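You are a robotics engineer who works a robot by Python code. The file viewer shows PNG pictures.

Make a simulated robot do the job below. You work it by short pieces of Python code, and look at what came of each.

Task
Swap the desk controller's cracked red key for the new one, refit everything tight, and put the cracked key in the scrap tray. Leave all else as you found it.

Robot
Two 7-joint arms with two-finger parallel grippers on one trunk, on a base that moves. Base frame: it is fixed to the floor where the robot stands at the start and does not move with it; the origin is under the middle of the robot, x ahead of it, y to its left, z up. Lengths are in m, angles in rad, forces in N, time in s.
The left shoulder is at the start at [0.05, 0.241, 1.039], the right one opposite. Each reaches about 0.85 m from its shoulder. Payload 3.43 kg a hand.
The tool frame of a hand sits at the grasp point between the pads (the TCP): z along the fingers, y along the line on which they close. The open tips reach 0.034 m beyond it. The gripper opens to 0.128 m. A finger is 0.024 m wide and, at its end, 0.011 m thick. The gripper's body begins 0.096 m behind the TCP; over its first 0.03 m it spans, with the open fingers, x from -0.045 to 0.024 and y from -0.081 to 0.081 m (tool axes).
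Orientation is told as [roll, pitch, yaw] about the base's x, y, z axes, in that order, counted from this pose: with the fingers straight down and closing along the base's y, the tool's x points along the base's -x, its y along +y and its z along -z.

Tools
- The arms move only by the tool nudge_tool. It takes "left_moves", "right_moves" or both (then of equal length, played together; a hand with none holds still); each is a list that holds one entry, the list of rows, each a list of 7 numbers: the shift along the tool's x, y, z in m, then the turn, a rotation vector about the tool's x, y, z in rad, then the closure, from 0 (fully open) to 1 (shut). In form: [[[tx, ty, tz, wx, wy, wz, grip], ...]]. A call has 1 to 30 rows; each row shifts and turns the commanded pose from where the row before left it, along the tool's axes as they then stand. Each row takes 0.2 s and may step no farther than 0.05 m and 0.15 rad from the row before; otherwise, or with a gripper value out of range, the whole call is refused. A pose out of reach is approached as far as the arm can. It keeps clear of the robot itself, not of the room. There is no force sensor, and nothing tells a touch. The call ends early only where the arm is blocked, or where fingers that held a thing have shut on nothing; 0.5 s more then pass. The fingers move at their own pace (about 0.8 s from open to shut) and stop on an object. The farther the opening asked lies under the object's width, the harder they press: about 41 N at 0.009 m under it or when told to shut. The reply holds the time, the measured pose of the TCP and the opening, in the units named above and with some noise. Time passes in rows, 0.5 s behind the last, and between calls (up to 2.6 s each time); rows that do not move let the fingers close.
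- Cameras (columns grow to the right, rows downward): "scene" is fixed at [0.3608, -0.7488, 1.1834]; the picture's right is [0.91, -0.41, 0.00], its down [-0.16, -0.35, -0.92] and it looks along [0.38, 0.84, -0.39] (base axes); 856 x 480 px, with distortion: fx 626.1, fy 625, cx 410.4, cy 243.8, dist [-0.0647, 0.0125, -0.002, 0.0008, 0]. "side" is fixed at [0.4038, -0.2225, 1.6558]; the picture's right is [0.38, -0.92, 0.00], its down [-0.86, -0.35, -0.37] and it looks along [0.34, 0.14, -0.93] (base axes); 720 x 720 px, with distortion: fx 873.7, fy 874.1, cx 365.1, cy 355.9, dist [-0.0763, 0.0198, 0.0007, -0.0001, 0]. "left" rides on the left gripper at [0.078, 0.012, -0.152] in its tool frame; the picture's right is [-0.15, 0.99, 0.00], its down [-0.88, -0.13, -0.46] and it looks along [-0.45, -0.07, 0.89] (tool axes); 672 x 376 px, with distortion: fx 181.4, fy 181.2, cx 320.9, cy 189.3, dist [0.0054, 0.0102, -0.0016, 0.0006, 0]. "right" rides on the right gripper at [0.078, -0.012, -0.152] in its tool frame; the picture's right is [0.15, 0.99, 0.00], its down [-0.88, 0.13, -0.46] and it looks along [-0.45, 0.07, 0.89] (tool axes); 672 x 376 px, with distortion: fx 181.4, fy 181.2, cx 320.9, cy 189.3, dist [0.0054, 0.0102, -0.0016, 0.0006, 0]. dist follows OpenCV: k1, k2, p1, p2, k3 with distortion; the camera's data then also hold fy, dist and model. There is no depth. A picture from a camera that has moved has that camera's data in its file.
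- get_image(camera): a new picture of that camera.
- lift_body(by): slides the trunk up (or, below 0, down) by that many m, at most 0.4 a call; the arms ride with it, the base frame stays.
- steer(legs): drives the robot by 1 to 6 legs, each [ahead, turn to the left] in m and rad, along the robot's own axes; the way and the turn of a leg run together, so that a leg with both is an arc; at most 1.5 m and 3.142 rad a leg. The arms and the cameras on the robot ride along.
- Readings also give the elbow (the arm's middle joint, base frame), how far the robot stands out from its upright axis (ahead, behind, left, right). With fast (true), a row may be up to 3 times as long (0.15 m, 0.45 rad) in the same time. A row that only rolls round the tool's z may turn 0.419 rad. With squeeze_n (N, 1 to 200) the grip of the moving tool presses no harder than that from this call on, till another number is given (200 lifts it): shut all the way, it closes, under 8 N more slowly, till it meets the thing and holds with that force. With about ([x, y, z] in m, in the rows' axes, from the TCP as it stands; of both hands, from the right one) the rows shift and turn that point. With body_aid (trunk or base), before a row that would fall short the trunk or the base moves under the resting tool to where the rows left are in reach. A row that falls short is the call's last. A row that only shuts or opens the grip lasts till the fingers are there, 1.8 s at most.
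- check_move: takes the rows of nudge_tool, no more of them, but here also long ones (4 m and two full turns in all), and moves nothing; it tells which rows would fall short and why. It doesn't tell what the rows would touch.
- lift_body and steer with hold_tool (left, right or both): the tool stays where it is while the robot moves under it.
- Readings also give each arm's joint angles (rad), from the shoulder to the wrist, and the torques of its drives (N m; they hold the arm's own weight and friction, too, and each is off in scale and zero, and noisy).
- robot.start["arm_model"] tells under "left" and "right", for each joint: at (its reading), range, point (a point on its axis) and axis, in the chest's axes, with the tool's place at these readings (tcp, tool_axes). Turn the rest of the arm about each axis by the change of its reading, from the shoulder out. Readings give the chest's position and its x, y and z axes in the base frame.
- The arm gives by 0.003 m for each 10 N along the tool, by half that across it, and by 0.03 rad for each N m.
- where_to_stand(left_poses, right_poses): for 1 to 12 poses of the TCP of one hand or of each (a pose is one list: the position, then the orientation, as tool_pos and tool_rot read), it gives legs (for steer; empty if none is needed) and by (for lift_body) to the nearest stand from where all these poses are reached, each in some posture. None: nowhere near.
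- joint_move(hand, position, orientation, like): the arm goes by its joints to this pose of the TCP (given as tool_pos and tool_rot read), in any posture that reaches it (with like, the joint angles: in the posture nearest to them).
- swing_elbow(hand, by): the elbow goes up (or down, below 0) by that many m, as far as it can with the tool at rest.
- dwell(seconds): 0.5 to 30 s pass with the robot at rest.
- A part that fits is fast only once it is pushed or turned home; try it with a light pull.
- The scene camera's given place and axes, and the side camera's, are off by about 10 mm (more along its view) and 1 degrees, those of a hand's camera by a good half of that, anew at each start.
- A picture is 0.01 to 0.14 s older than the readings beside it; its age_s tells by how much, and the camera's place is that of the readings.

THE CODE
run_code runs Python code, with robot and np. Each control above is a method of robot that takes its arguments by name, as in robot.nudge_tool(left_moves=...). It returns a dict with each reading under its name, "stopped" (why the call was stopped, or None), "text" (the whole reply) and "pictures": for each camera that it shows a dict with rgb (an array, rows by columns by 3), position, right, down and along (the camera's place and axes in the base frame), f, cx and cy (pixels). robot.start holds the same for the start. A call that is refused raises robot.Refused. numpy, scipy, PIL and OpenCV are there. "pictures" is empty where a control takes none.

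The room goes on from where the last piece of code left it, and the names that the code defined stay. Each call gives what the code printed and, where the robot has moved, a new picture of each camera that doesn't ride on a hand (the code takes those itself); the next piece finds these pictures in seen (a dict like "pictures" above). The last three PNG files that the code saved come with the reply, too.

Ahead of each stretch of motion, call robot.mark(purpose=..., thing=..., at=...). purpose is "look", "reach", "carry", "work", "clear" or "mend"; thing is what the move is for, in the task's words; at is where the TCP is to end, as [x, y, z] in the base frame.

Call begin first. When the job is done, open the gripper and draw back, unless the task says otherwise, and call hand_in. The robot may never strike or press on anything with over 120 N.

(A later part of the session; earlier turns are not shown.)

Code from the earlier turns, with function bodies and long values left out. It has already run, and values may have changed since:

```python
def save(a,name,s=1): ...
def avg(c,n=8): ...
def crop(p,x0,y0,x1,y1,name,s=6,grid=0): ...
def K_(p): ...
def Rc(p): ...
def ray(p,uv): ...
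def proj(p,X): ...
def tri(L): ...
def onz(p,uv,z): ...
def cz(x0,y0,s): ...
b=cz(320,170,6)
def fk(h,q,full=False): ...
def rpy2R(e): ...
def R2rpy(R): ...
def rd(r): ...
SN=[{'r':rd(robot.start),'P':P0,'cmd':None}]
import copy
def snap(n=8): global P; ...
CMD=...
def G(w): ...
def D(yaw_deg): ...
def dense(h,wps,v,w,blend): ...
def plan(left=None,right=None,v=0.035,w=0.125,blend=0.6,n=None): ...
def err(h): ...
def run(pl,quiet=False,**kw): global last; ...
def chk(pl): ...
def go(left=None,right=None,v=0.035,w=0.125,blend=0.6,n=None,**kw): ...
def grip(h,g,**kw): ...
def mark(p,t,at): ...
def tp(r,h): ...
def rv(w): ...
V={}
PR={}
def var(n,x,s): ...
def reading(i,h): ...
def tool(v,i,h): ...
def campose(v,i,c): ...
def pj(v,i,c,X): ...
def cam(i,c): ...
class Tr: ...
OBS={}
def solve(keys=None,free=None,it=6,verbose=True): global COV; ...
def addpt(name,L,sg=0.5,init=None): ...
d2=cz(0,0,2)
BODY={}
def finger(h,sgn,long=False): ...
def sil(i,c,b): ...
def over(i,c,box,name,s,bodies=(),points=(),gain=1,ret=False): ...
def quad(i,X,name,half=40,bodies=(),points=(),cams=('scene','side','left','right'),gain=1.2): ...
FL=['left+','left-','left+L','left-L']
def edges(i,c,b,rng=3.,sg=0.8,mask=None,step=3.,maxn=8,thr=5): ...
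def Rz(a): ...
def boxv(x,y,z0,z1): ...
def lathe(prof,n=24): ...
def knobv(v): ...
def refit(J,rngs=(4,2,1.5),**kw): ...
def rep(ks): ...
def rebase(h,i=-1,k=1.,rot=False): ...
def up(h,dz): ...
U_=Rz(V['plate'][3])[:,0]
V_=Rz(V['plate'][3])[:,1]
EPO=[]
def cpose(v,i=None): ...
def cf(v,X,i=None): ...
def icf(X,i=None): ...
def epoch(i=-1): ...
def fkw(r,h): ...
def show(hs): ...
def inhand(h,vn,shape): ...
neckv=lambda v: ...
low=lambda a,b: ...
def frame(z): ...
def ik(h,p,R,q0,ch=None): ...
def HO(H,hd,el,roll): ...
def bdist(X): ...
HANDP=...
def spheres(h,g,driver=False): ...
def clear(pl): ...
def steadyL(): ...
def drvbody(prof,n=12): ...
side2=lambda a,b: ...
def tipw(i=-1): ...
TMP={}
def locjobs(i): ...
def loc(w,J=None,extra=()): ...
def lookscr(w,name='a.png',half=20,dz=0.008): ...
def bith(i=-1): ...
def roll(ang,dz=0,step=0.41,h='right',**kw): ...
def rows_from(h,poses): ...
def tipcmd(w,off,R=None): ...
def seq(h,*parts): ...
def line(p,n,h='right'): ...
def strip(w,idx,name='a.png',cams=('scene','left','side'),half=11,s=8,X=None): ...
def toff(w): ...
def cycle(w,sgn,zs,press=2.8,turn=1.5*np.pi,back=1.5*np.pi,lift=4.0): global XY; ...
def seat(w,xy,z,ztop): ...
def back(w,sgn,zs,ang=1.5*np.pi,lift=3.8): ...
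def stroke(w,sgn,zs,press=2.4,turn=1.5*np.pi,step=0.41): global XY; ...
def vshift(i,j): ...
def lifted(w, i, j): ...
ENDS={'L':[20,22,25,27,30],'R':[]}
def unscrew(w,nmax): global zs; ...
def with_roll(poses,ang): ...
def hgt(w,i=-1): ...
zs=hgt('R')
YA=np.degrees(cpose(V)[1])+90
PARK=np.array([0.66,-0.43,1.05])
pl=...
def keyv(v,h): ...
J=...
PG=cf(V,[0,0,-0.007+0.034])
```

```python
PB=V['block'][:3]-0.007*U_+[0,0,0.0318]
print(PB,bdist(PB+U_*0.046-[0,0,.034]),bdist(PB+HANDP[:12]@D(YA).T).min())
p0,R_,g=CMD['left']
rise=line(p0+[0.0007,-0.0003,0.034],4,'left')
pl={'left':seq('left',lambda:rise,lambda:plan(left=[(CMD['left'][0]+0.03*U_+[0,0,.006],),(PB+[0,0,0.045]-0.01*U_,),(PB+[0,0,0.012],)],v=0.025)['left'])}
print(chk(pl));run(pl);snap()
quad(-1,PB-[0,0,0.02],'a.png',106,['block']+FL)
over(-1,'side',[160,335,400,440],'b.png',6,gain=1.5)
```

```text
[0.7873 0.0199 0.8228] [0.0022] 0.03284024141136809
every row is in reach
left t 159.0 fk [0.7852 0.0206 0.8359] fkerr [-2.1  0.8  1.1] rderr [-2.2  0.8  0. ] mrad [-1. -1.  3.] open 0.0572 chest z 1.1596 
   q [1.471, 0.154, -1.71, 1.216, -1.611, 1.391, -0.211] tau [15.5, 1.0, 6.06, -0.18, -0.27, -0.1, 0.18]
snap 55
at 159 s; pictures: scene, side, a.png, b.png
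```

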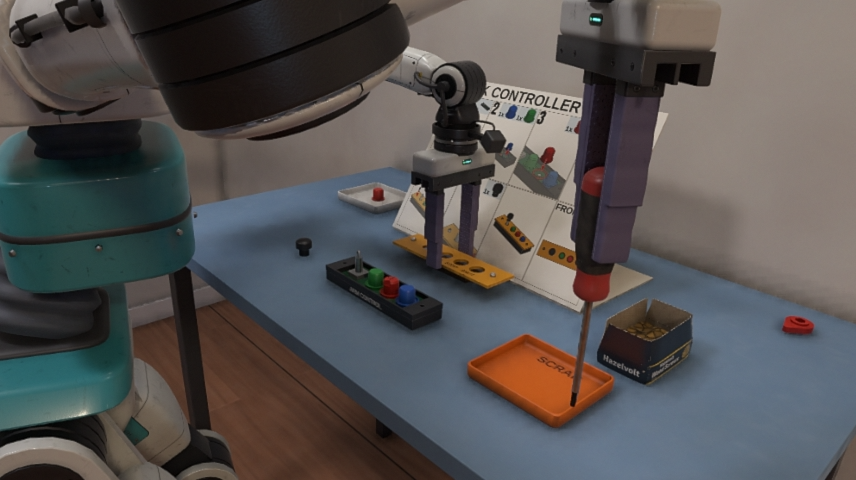

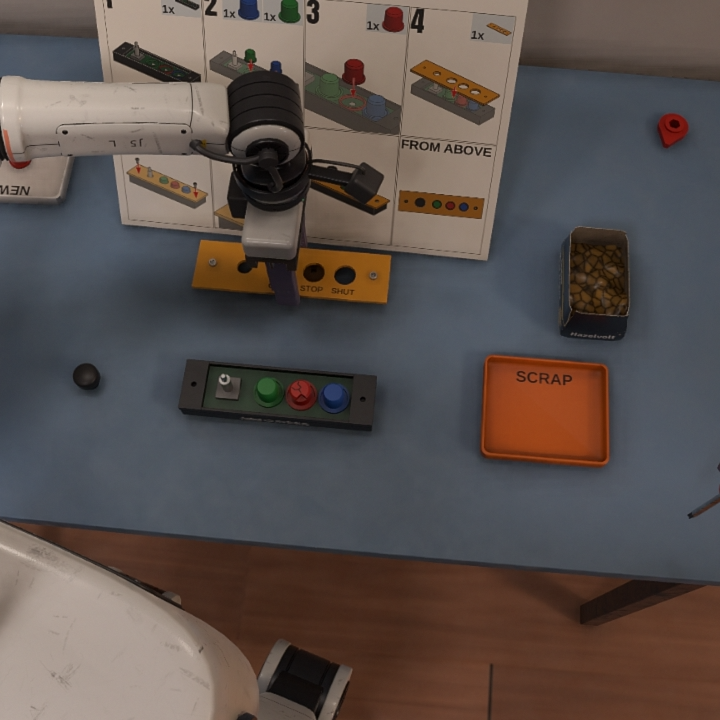

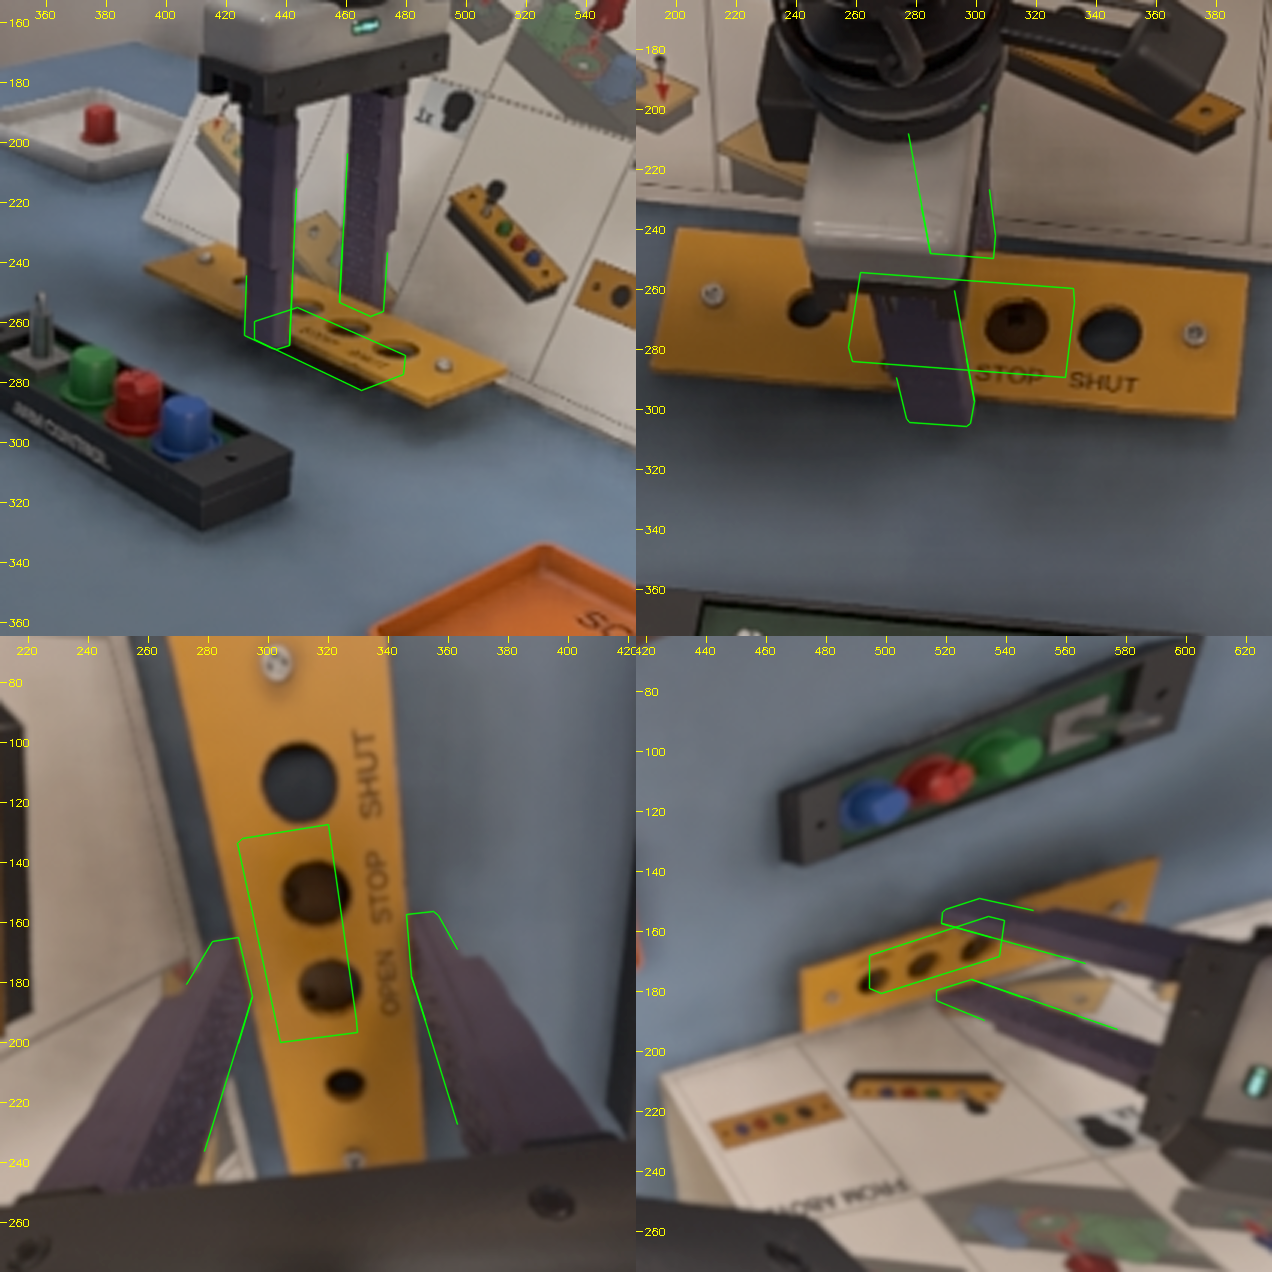

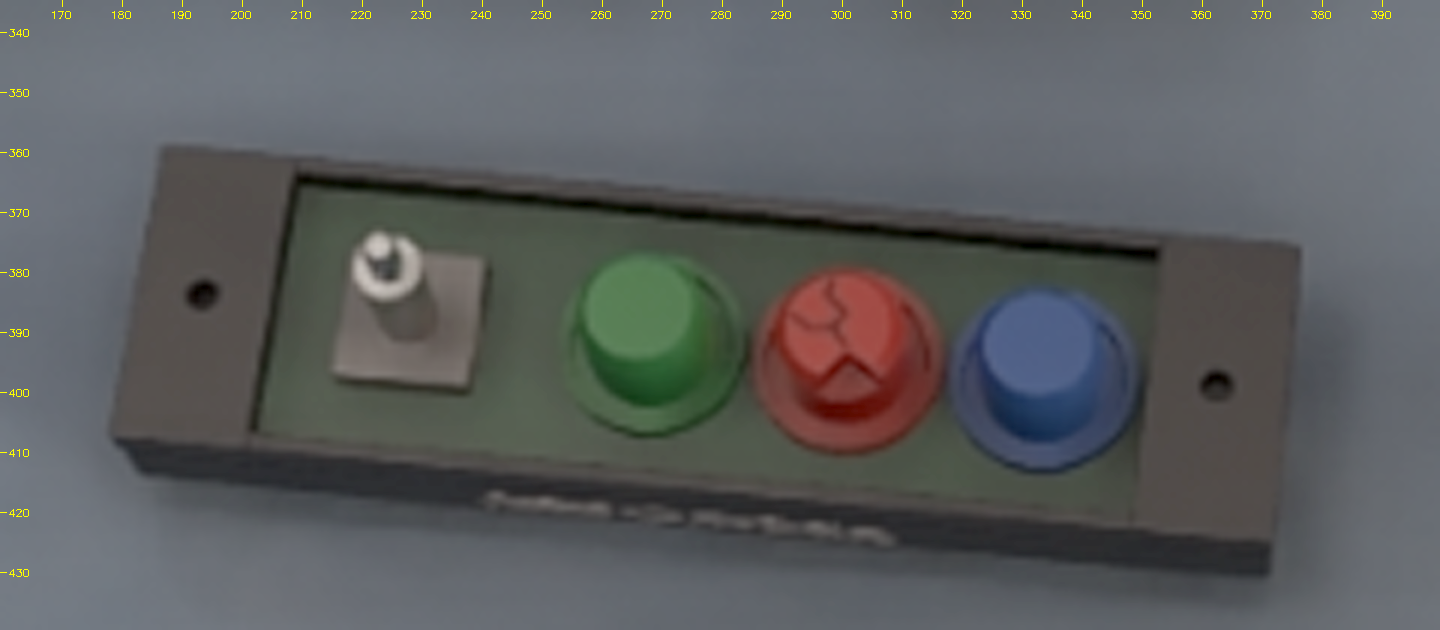

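```python
go(left=[(PB+[0,0,-0.002],)],n=4)
snap();PL_PARK=copy.deepcopy(CMD['left'])
mark('clear','plate of the desk controller',PB+[0,0,0.04])
grip('left',G(0.0655))
snap()
quad(-1,PB-[0,0,0.025],'a.png',80,['block']+FL)
```

```text
left t 160.0 fk [0.786  0.0199 0.8222] fkerr [-1.3  0.   1.4] rderr [-0.2 -1.   2.8] mrad [ 0. -3.  3.] open 0.0572 chest z 1.1582 
   q [1.45, 0.141, -1.719, 1.19, -1.625, 1.372, -0.22] tau [11.88, 0.24, 4.85, -0.64, -0.2, -0.38, 0.08]
snap 56
left t 160.8 fk [0.7864 0.0204 0.8211] fkerr [-0.9  0.5  0.3] rderr [-0.8  0.2  0.4] mrad [4. 1. 5.] open 0.0654 chest z 1.1591 
   q [1.447, 0.138, -1.721, 1.18, -1.623, 1.374, -0.225] tau [14.39, -0.01, 5.76, -0.38, -0.12, 0.06, 0.1]
snap 57
at 161 s; pictures: scene, side, a.png
```

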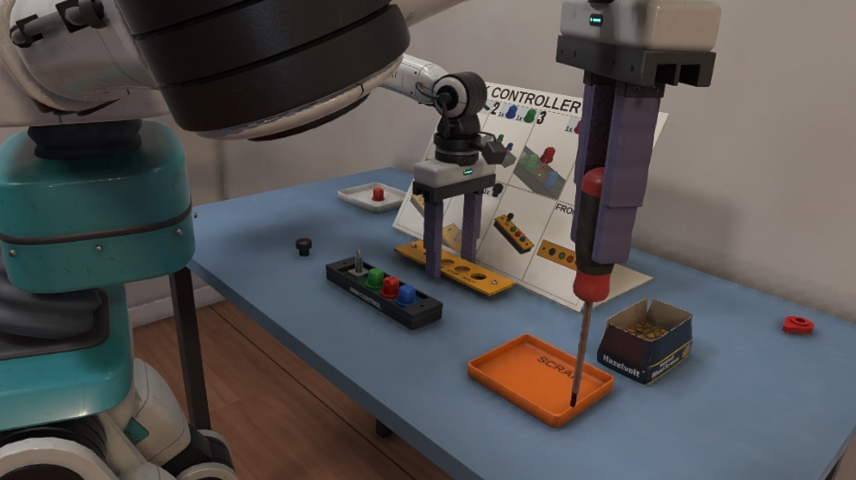

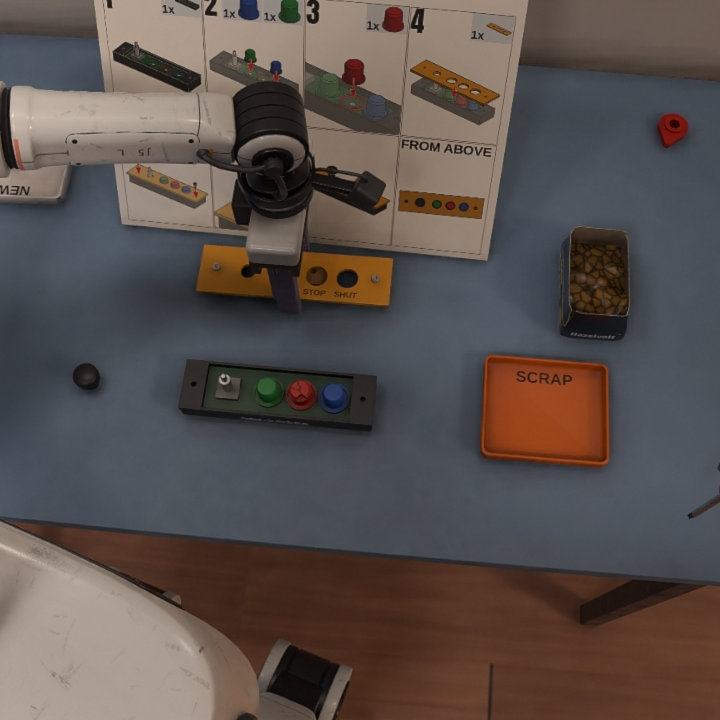

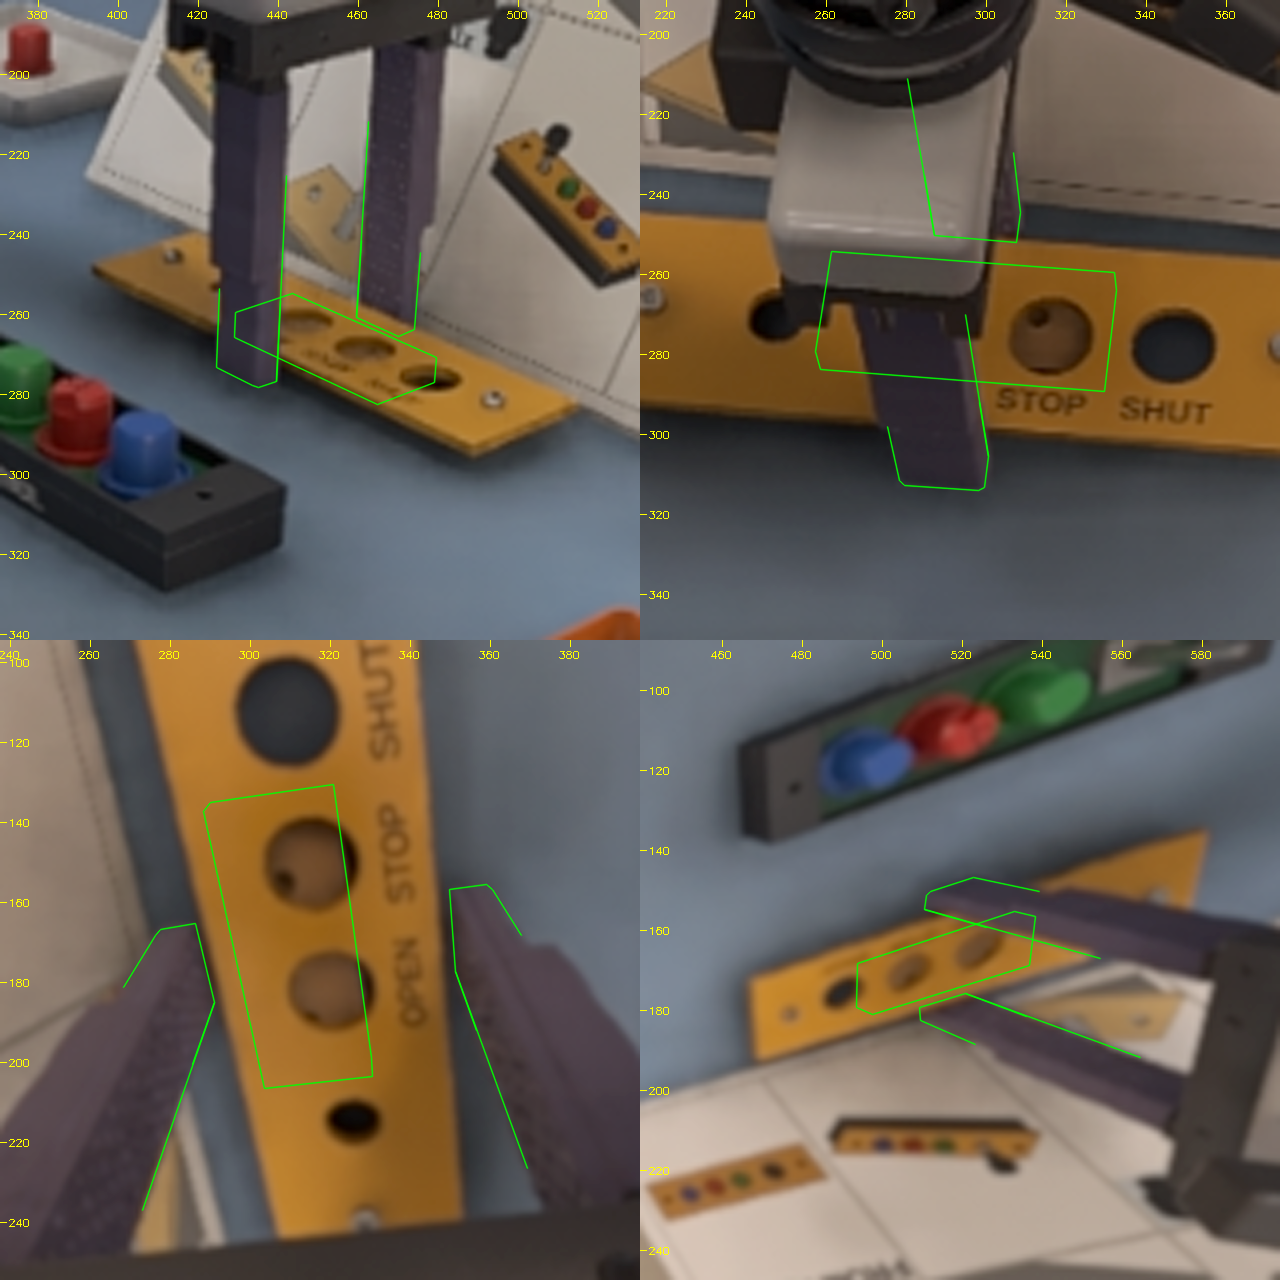

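```python
KG=cf(V,[0,-0.024,-0.002+0.034])
mark('reach','cracked red key',KG)
pl={'left':seq('left',lambda:line(up('left',0.018),2,'left'),lambda:plan(left=[(up('left',0.035)-0.03*U_,None,G(0.06)),(KG+[0,0,0.04]+0.015*U_,None,G(0.044)),(KG+[0,0,0.02],None,G(0.042))],v=0.03)['left'])}
print([(icf(p-[0,0,.034])*1e3).round(0).tolist() for p,R,g in pl['left']])
run(pl);snap(12);epoch()
var('case2',[0.025,0.099,-0.004],[.003,.003,.001])
BODY['caseB']=(lambda v,i:cf(v,boxv(v['case2'][0],v['case2'][1],v['table'][2]-v['plate'][2],v['case2'][2]),i),None)
i=len(SN)-1
EPO[-1]=55;V['c55']=V[f'c{i}'];PR['c55']=PR[f'c{i}']
refit([(57,c,'caseB',None) for c in('scene','side','right','left')]+[(i,'left','caseB',lambda u:u[1]<155)]+[(i,'scene',b_,None) for b_ in FL]+[(i,'left',b_,None) for b_ in['kB','kR','kG']]+[(i,'left','table',lambda u:u[0]>420 and u[1]<200)],(2.5,1.5),free=['c55','case2',f'Tleft{i}','Tleft57','Tright57'])
rep(['c55','case2']);rebase('left',k=0)
quad(-1,cf(V,[0,-0.024,0.005]),'a.png',53,['caseB','kB','kR','kG']+FL)
```

```text
[[142.0, 2.0, -15.0], [142.0, 2.0, -6.0], [133.0, 2.0, 4.0], [113.0, 0.0, 22.0], [88.0, -5.0, 30.0], [60.0, -12.0, 34.0], [33.0, -19.0, 35.0], [10.0, -23.0, 27.0], [0.0, -24.0, 18.0]]
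left t 163.1 fk [ 0.6559 -0.0463  0.8656] fkerr [-2.2 -1.1  2.3] rderr [-1.4 -0.6  2.5] mrad [ 0. -4.  4.] open 0.0427 chest z 1.1595 
   q [1.531, 0.089, -1.71, 1.63, -1.623, 1.431, 0.265] tau [12.21, 0.67, 6.36, -0.43, -0.21, -0.1, 0.11]
snap 58
n 3534 med 0.148 rms 0.435
n 3520 med 0.147 rms 0.414
c55 [ 0.6516 -0.0216  0.2863] [0.2 0.2 2.4]
case2 [ 0.0257  0.0999 -0.0051] [0.2 0.2 0.4]
offset left [-1.1 -0.8  2.5] [ 0.1 -4.   3. ]
at 163 s; pictures: scene, side, a.png
```

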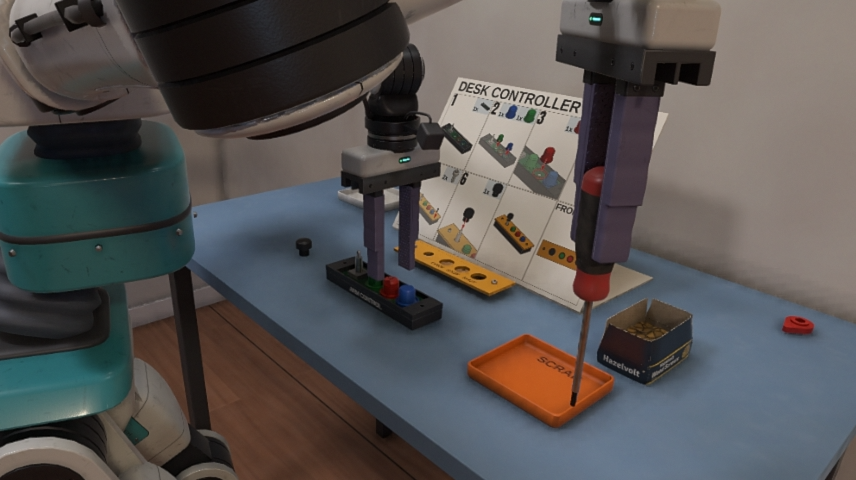

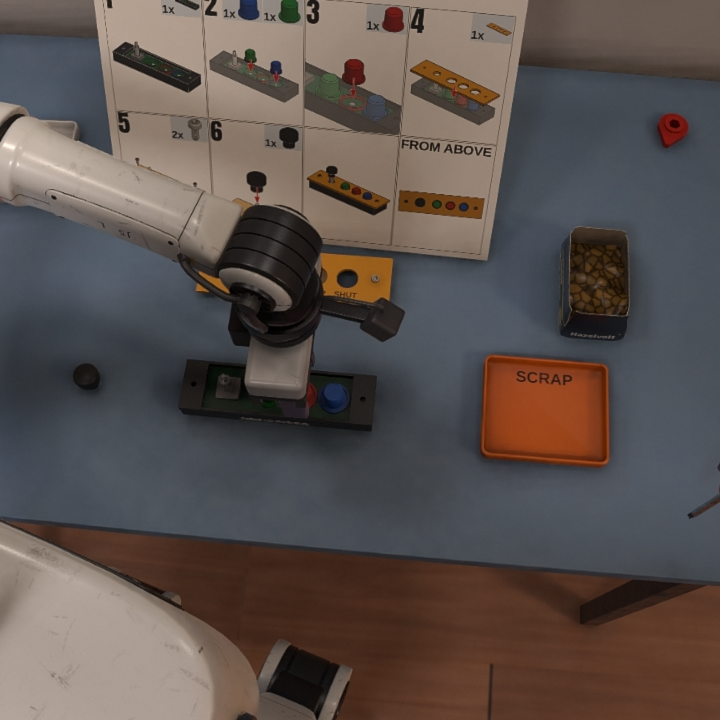

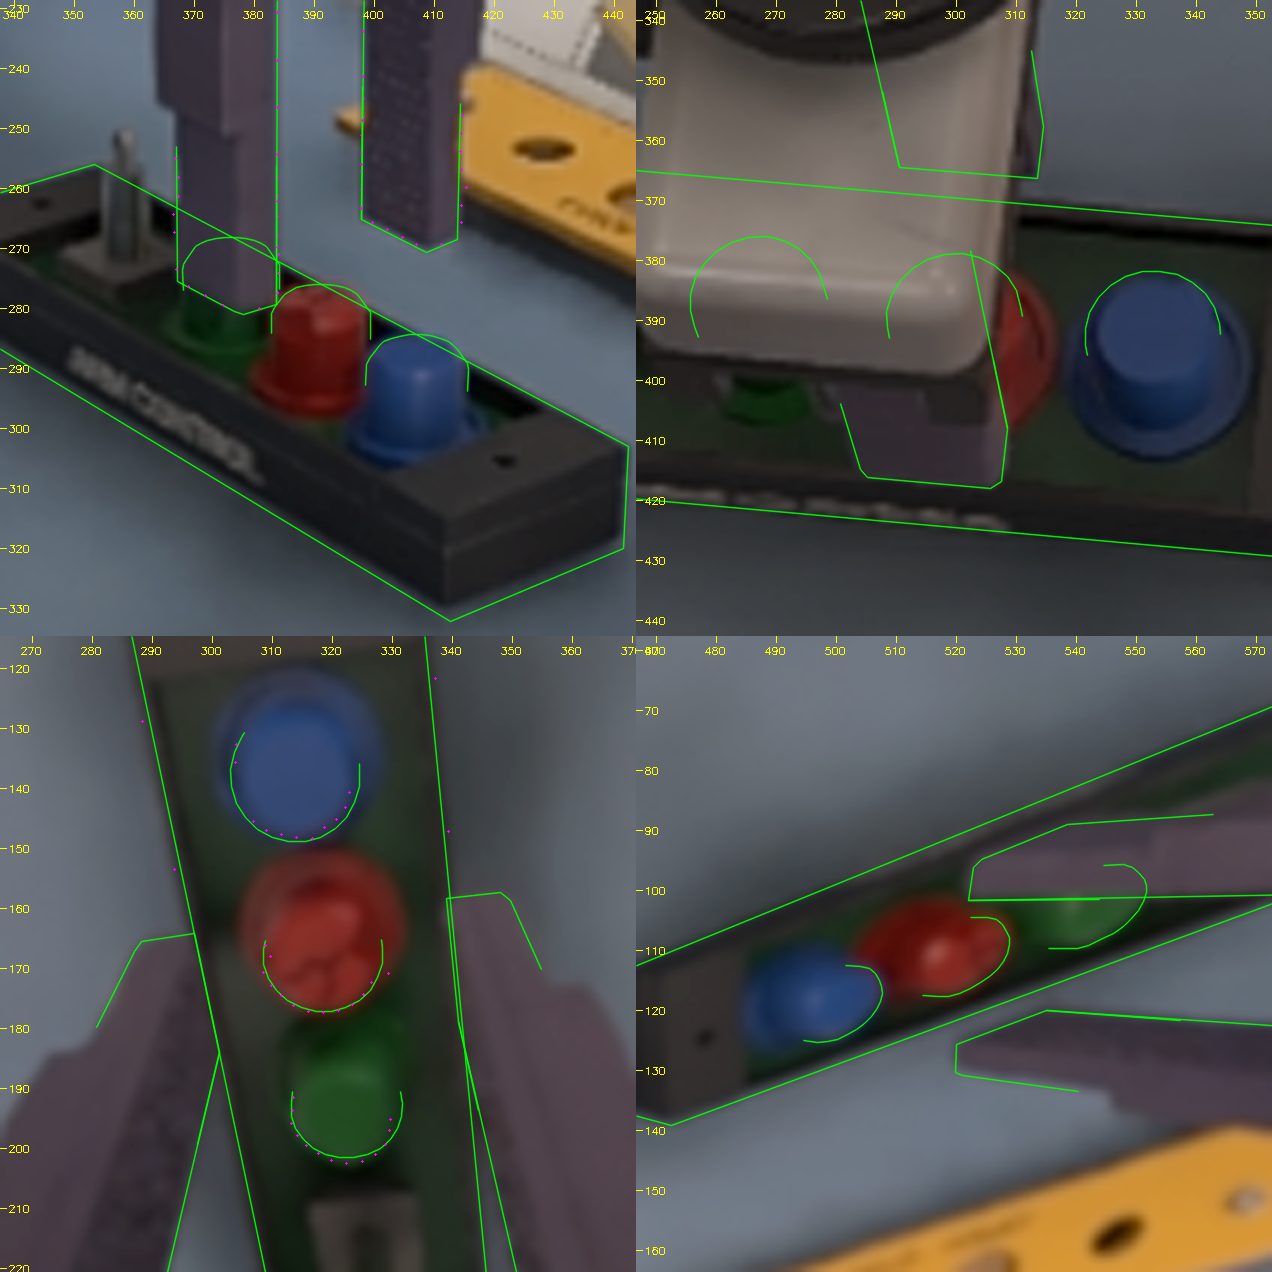

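```python
BIAS=np.array([0.001,0.0002,-0.0012])
KG=cf(V,[0,-0.024,-0.002+0.034])
go(left=[(KG+BIAS,None,G(0.038))],n=4)
grip('left',1.0,squeeze_n=18)
snap();KEY_GRASP=copy.deepcopy(CMD['left'])
mark('carry','cracked red key',[0.73,-0.27,0.83])
go(left=[(up('left',0.005),)],n=2)
snap()
quad(-1,cf(V,[0,-0.024,0.005]),'a.png',53,['caseB','kB','kR','kG'])
```

```text
left t 164.7 fk [ 0.6581 -0.0456  0.8438] fkerr [-1.3 -1.1  1.8] rderr [-0.4 -1.4  1. ] mrad [ 1. -3.  5.] open 0.0369 chest z 1.1594 
   q [1.496, 0.084, -1.74, 1.607, -1.656, 1.4, 0.255] tau [12.23, 0.2, 6.39, 0.07, -0.22, -0.06, 0.18]
left t 166.0 fk [ 0.6578 -0.0456  0.8438] fkerr [-1.5 -1.2  1.8] rderr [-0.3 -1.4  1. ] mrad [ 1. -2.  5.] open 0.0208 chest z 1.1594 
   q [1.496, 0.084, -1.74, 1.607, -1.655, 1.4, 0.255] tau [12.29, 0.17, 6.36, 0.1, -0.22, -0.05, 0.16]
snap 59
left t 166.7 fk [ 0.6563 -0.0456  0.8473] fkerr [-3.  -1.2  0.2] rderr [-2.4 -0.8  1.3] mrad [ 1. -2.  2.] open 0.0207 chest z 1.1594 
   q [1.501, 0.086, -1.735, 1.616, -1.651, 1.405, 0.258] tau [12.42, 0.24, 6.7, -0.23, -0.12, 0.01, 0.1]
snap 60
at 167 s; pictures: scene, side, a.png
```

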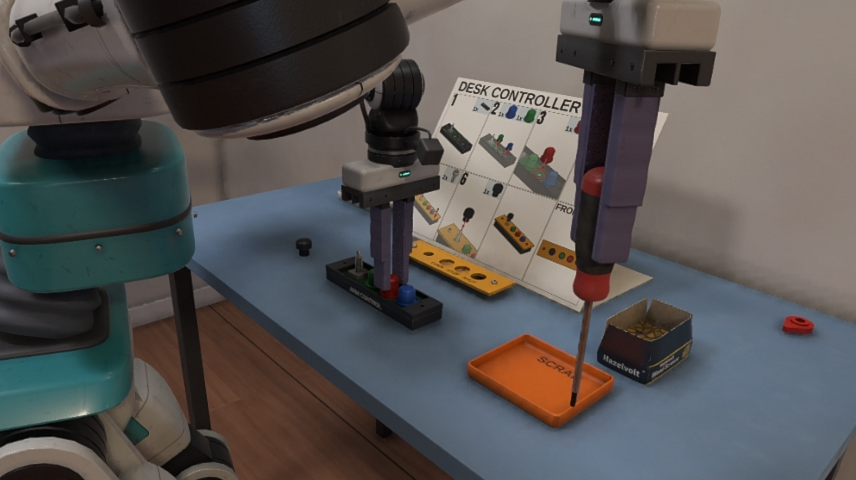

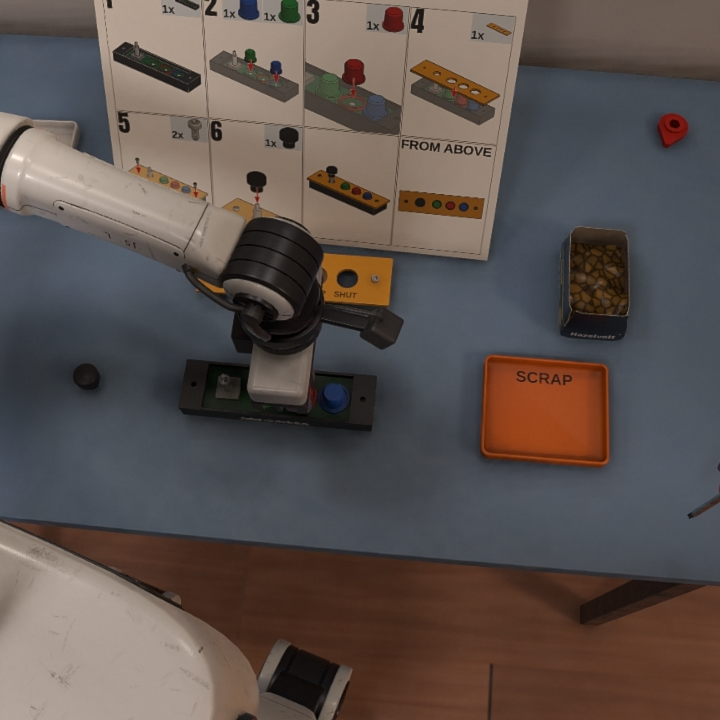

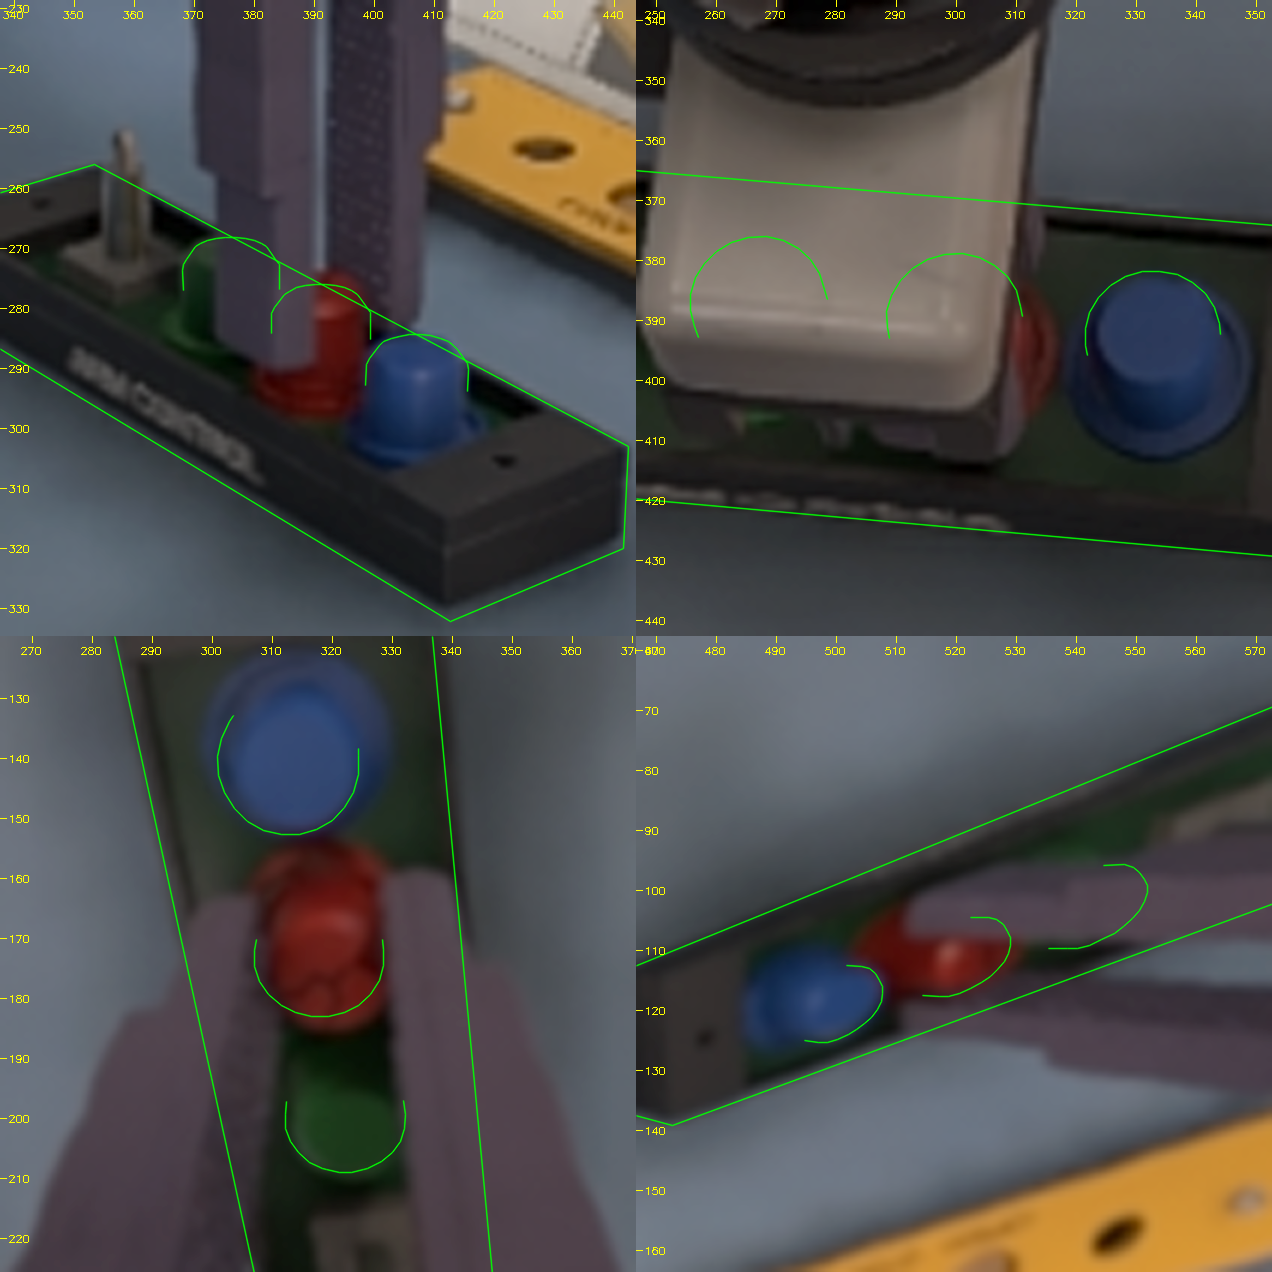

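```python
S=cam(2,'side');C=cam(2,'scene');Rr_=cam(2,'right')
cs=[tri([(S,u),(C,v),(Rr_,d2(*w))])[0] for u,v,w in[((486,356),(526,334.5),(671,287)),((608,364),(612,377),(578,297)),((608,464),(558,416),(557,208)),((482,456),(469,363),(665,190))]]
print(np.array(cs));TC=np.mean(cs,0);print(TC)
var('nk',[*onz(S,(15,150),0.807)],.01);var('nksz',[0.0105,0.009,0.002,0.013,0.024],[.0003,.0007,.0007,.001,.003])
def nkv(v): r,rt,c,rf,h=v['nksz'];return lathe([(rt,0),(r,-c),(r,-h+0.005)])
def nfv(v): r,rt,c,rf,h=v['nksz'];return lathe([(rf,-h+0.002),(rf,-h)])
BODY['nk']=(lambda v,i:v['nk']+nkv(v),lambda a,b:a<48 or b<48);BODY['nf']=(lambda v,i:v['nk']+nfv(v),low)
V['nk']=tri([(S,(15,150)),(C,b(350,116))])[0]
refit([(i,c,b_,None) for i,c in[(2,'scene'),(2,'side'),(2,'right'),(12,'right')] for b_ in('nk','nf')]+[(2,'left','nk',None)],(2.5,1.5),free=['nk','nksz']);rep(['nk','nksz','table'])
quad(2,V['nk']-[0,0,.012],'a.png',20,['nk','nf'])
for off in(0,0.015,0.03):
    T_=TC+off*V_-0.6*off*U_;T_[2]=0.831
    print(T_,chk(plan(left=[(up('left',0.045),),(T_+[0,0,.05],),(T_,)])))
```

```text
[[ 0.7743 -0.2082  0.7947]
 [ 0.8073 -0.3287  0.7989]
 [ 0.7063 -0.3602  0.7978]
 [ 0.6694 -0.239   0.7975]]
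[ 0.7393 -0.284   0.7972]
n 3579 med 0.148 rms 0.42
n 3576 med 0.148 rms 0.413
nk [0.8125 0.3906 0.8078] [0.6 0.9 1.5]
nksz [0.0105 0.0091 0.0022 0.0127 0.0222] [0.2 0.6 0.6 0.5 1.2]
table [0.8031 0.0248 0.7802 0.2895 0.3088 0.5487 0.0271] [0. 0. 0. 0. 0. 0. 0.]
[ 0.7393 -0.284   0.831 ] left hand would fall short: row 6, 7, 8, 9, 10, 11 (row 6: the arm would meet the robot's body; short by 0.029 m and 0.0 rad; no clear posture reaches the last pose from here; with body_aid the robot looks for a place from which the rows are in reach)
[ 0.7264 -0.2722  0.831 ] left hand would fall short: row 6, 7, 8, 9, 10, 11 (row 6: the arm would meet the robot's body; short by 0.021 m and 0.0 rad; no clear posture reaches the last pose from here; with body_aid the robot looks for a place from which the rows are in reach)
[ 0.7135 -0.2604  0.831 ] left hand would fall short: row 6, 7, 8, 9, 10, 11 (row 6: the arm would meet the robot's body; short by 0.013 m and 0.0 rad; no clear posture reaches the last pose from here; it does with the tool turned by [-0.506, -0.14, 0.0] rad about the base axes; with body_aid the robot looks for a place from which the rows are in reach)
at 167 s; pictures: scene, side, a.png
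```

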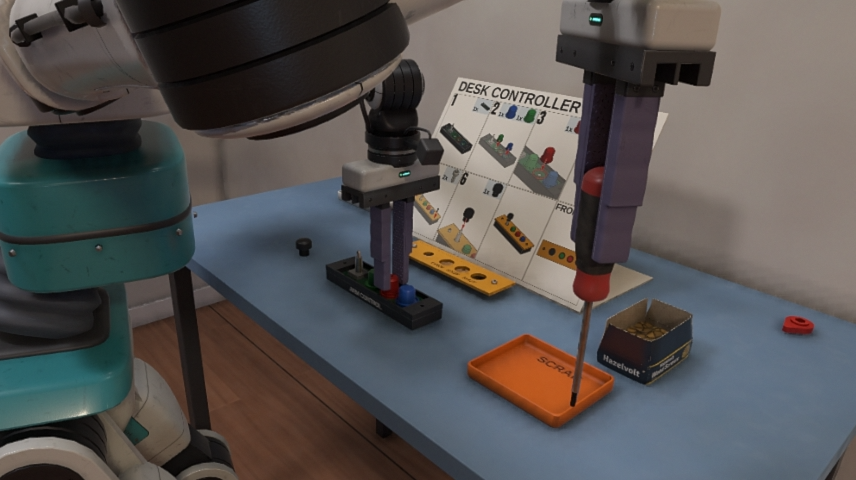

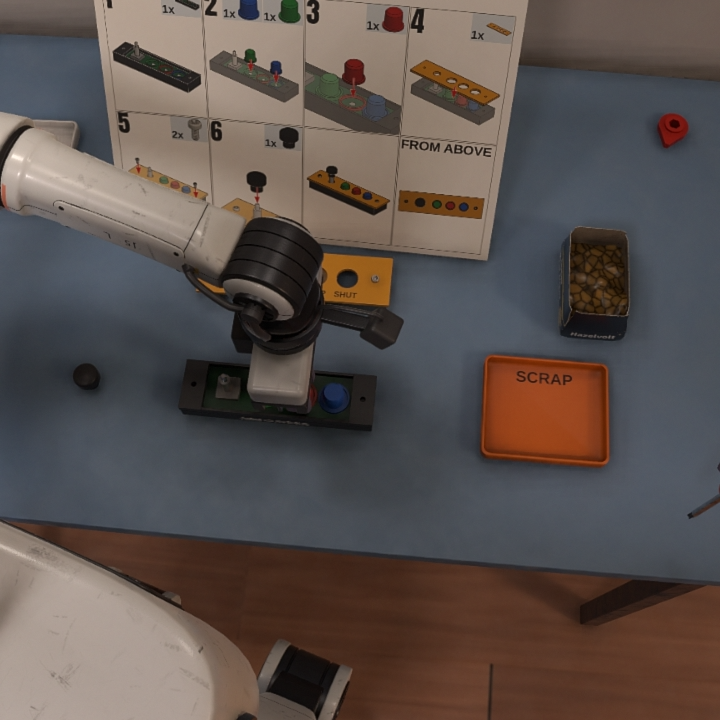

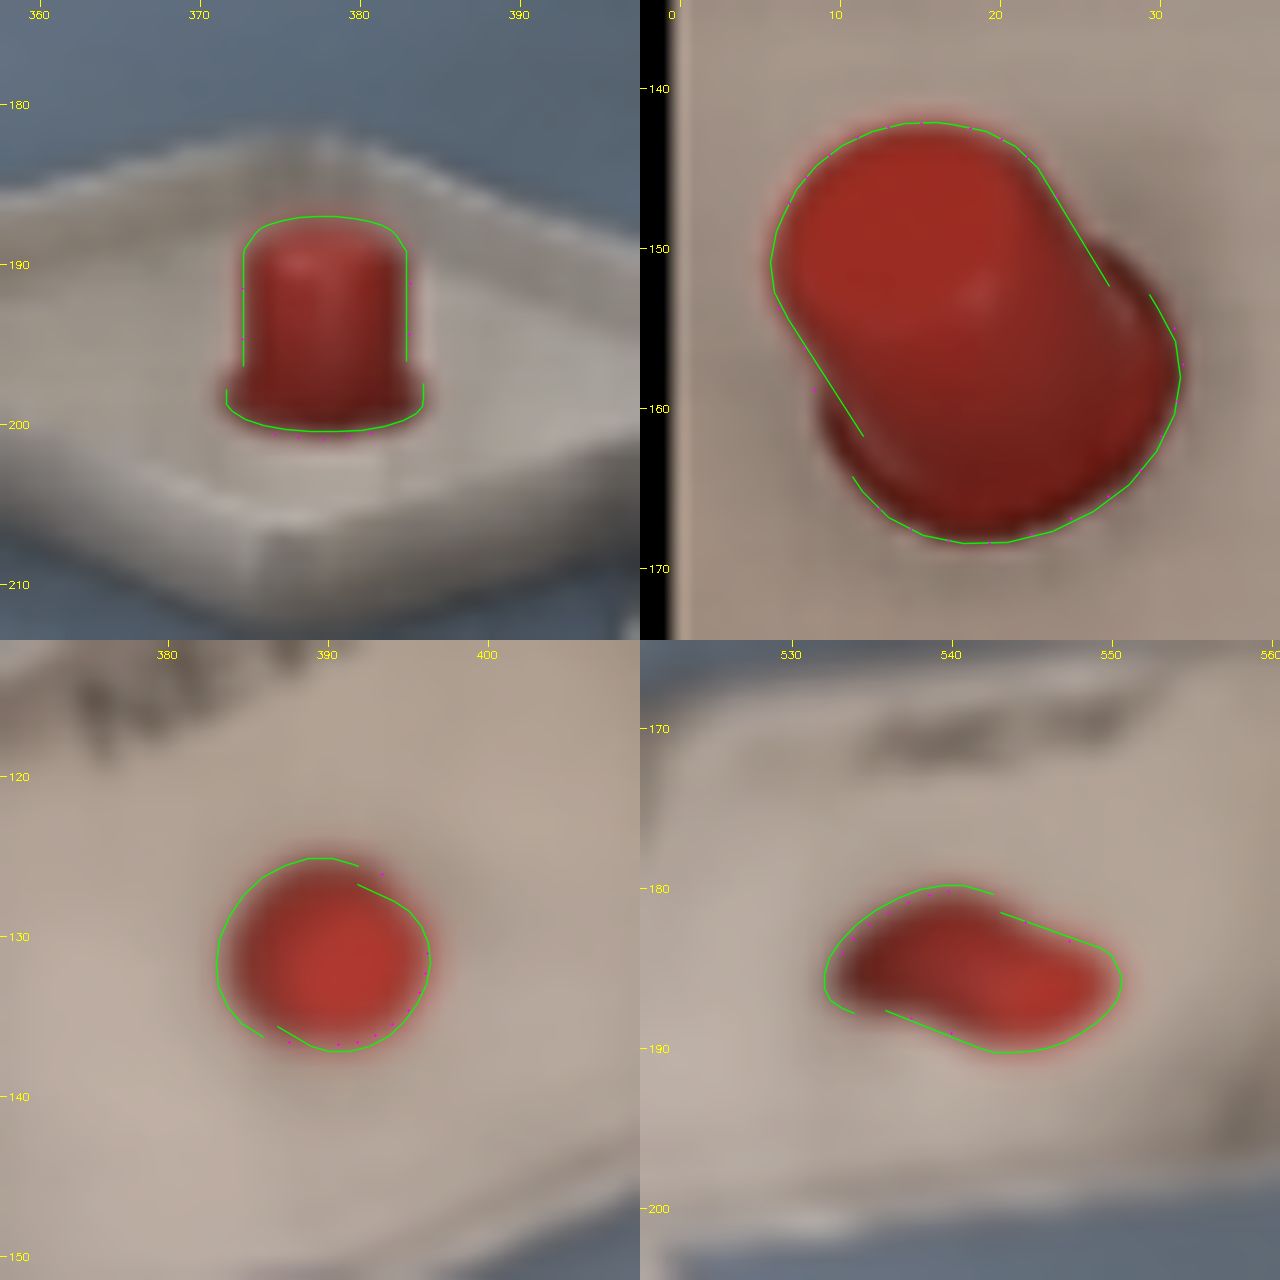

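```python
def scrap_plan(off,uo,tilt):
    R=rv(-U_*np.radians(tilt))@D(YA);B=TC+off*V_+uo*U_;B[2]=0.784+0.013*np.sin(np.radians(tilt))
    T_=B-0.046*R[:,2]
    return T_,R,plan(left=[(up('left',0.045),),(T_+[0,0,.05]+0.015*V_,R),(T_+[0,0,0.006],R)],v=0.03)
for off,uo in[(0.027,0),(0.027,0.015),(0.02,0)]:
    for tilt in(20,25,30,35):
        T_,R,pl=scrap_plan(off,uo,tilt);print(off,uo,tilt,clear(pl).min(),chk(pl)[:150])
```

```text
0.027 0 20 101.0 left hand would fall short: row 10, 11 (row 10: the arm would meet the robot's body; short by 0.015 m and 0.0 rad; no clear posture reaches the last p
0.027 0 25 114.0 every row is in reach
0.027 0 30 129.0 every row is in reach
0.027 0 35 145.0 every row is in reach
0.027 0.015 20 108.0 left hand would fall short: row 10, 11 (row 10: the arm would meet the robot's body; short by 0.017 m and 0.0 rad; no clear posture reaches the last p
0.027 0.015 25 120.0 every row is in reach
0.027 0.015 30 134.0 every row is in reach
0.027 0.015 35 150.0 every row is in reach
0.02 0 20 97.0 left hand would fall short: row 10, 11 (row 10: the arm would meet the robot's body; short by 0.027 m and 0.017 rad; no clear posture reaches the last
0.02 0 25 109.0 every row is in reach
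0.02 0 30 123.0 every row is in reach
0.02 0 35 139.0 every row is in reach
at 167 s; pictures: scene, side
```

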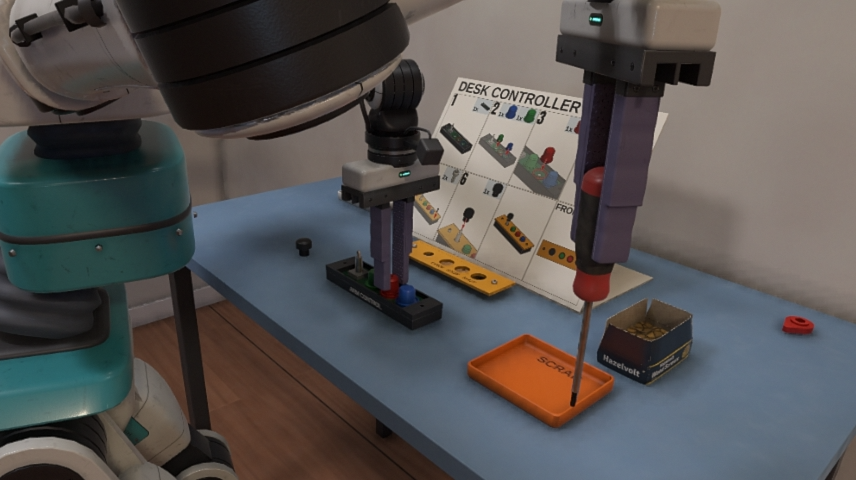

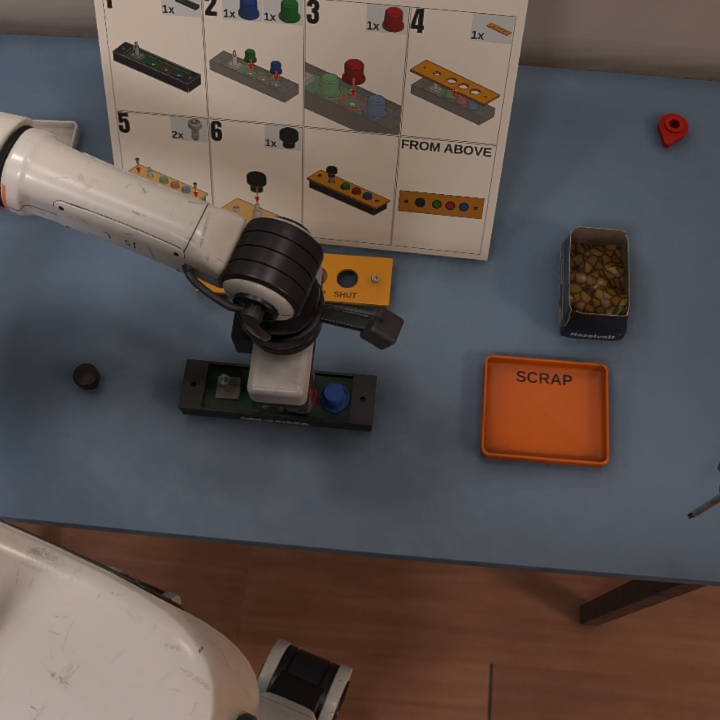

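```python
T_,R,_=scrap_plan(0.025,0,27)
pl={'left':seq('left',lambda:line(up('left',0.026),2,'left'),lambda:plan(left=[(up('left',0.02)-0.02*V_,),(T_+[0,0,.05]+0.015*V_,R),(T_+[0,0,0.004],R)],v=0.03)['left'])}
print(chk(pl))
if 'every row' in chk(pl):
    run(pl);snap()
    p,R_=tool(V,len(SN)-1,'left');E_=p+R_@[-0.013,0,0.046];print(E_)
    quad(-1,E_+[0,0,0.01],'a.png',53,FL,[E_,[E_[0],E_[1],0.784]])
    over(-1,'scene',[320,240,450,335],'b.png',8,gain=1.5)
```

```text
every row is in reach
left t 169.7 fk [ 0.7242 -0.2397  0.834 ] fkerr [-2.   0.3 -0.9] rderr [-1.1  0.5  0. ] mrad [ 0.  3. -2.] open 0.0207 chest z 1.1594 
   q [1.328, -0.248, -1.649, 1.061, -1.792, 0.972, 0.052] tau [13.07, -1.36, 5.75, 0.9, -0.27, -0.49, 0.2]
snap 61
[ 0.7272 -0.2484  0.7875]
at 170 s; pictures: scene, side, a.png, b.png
```

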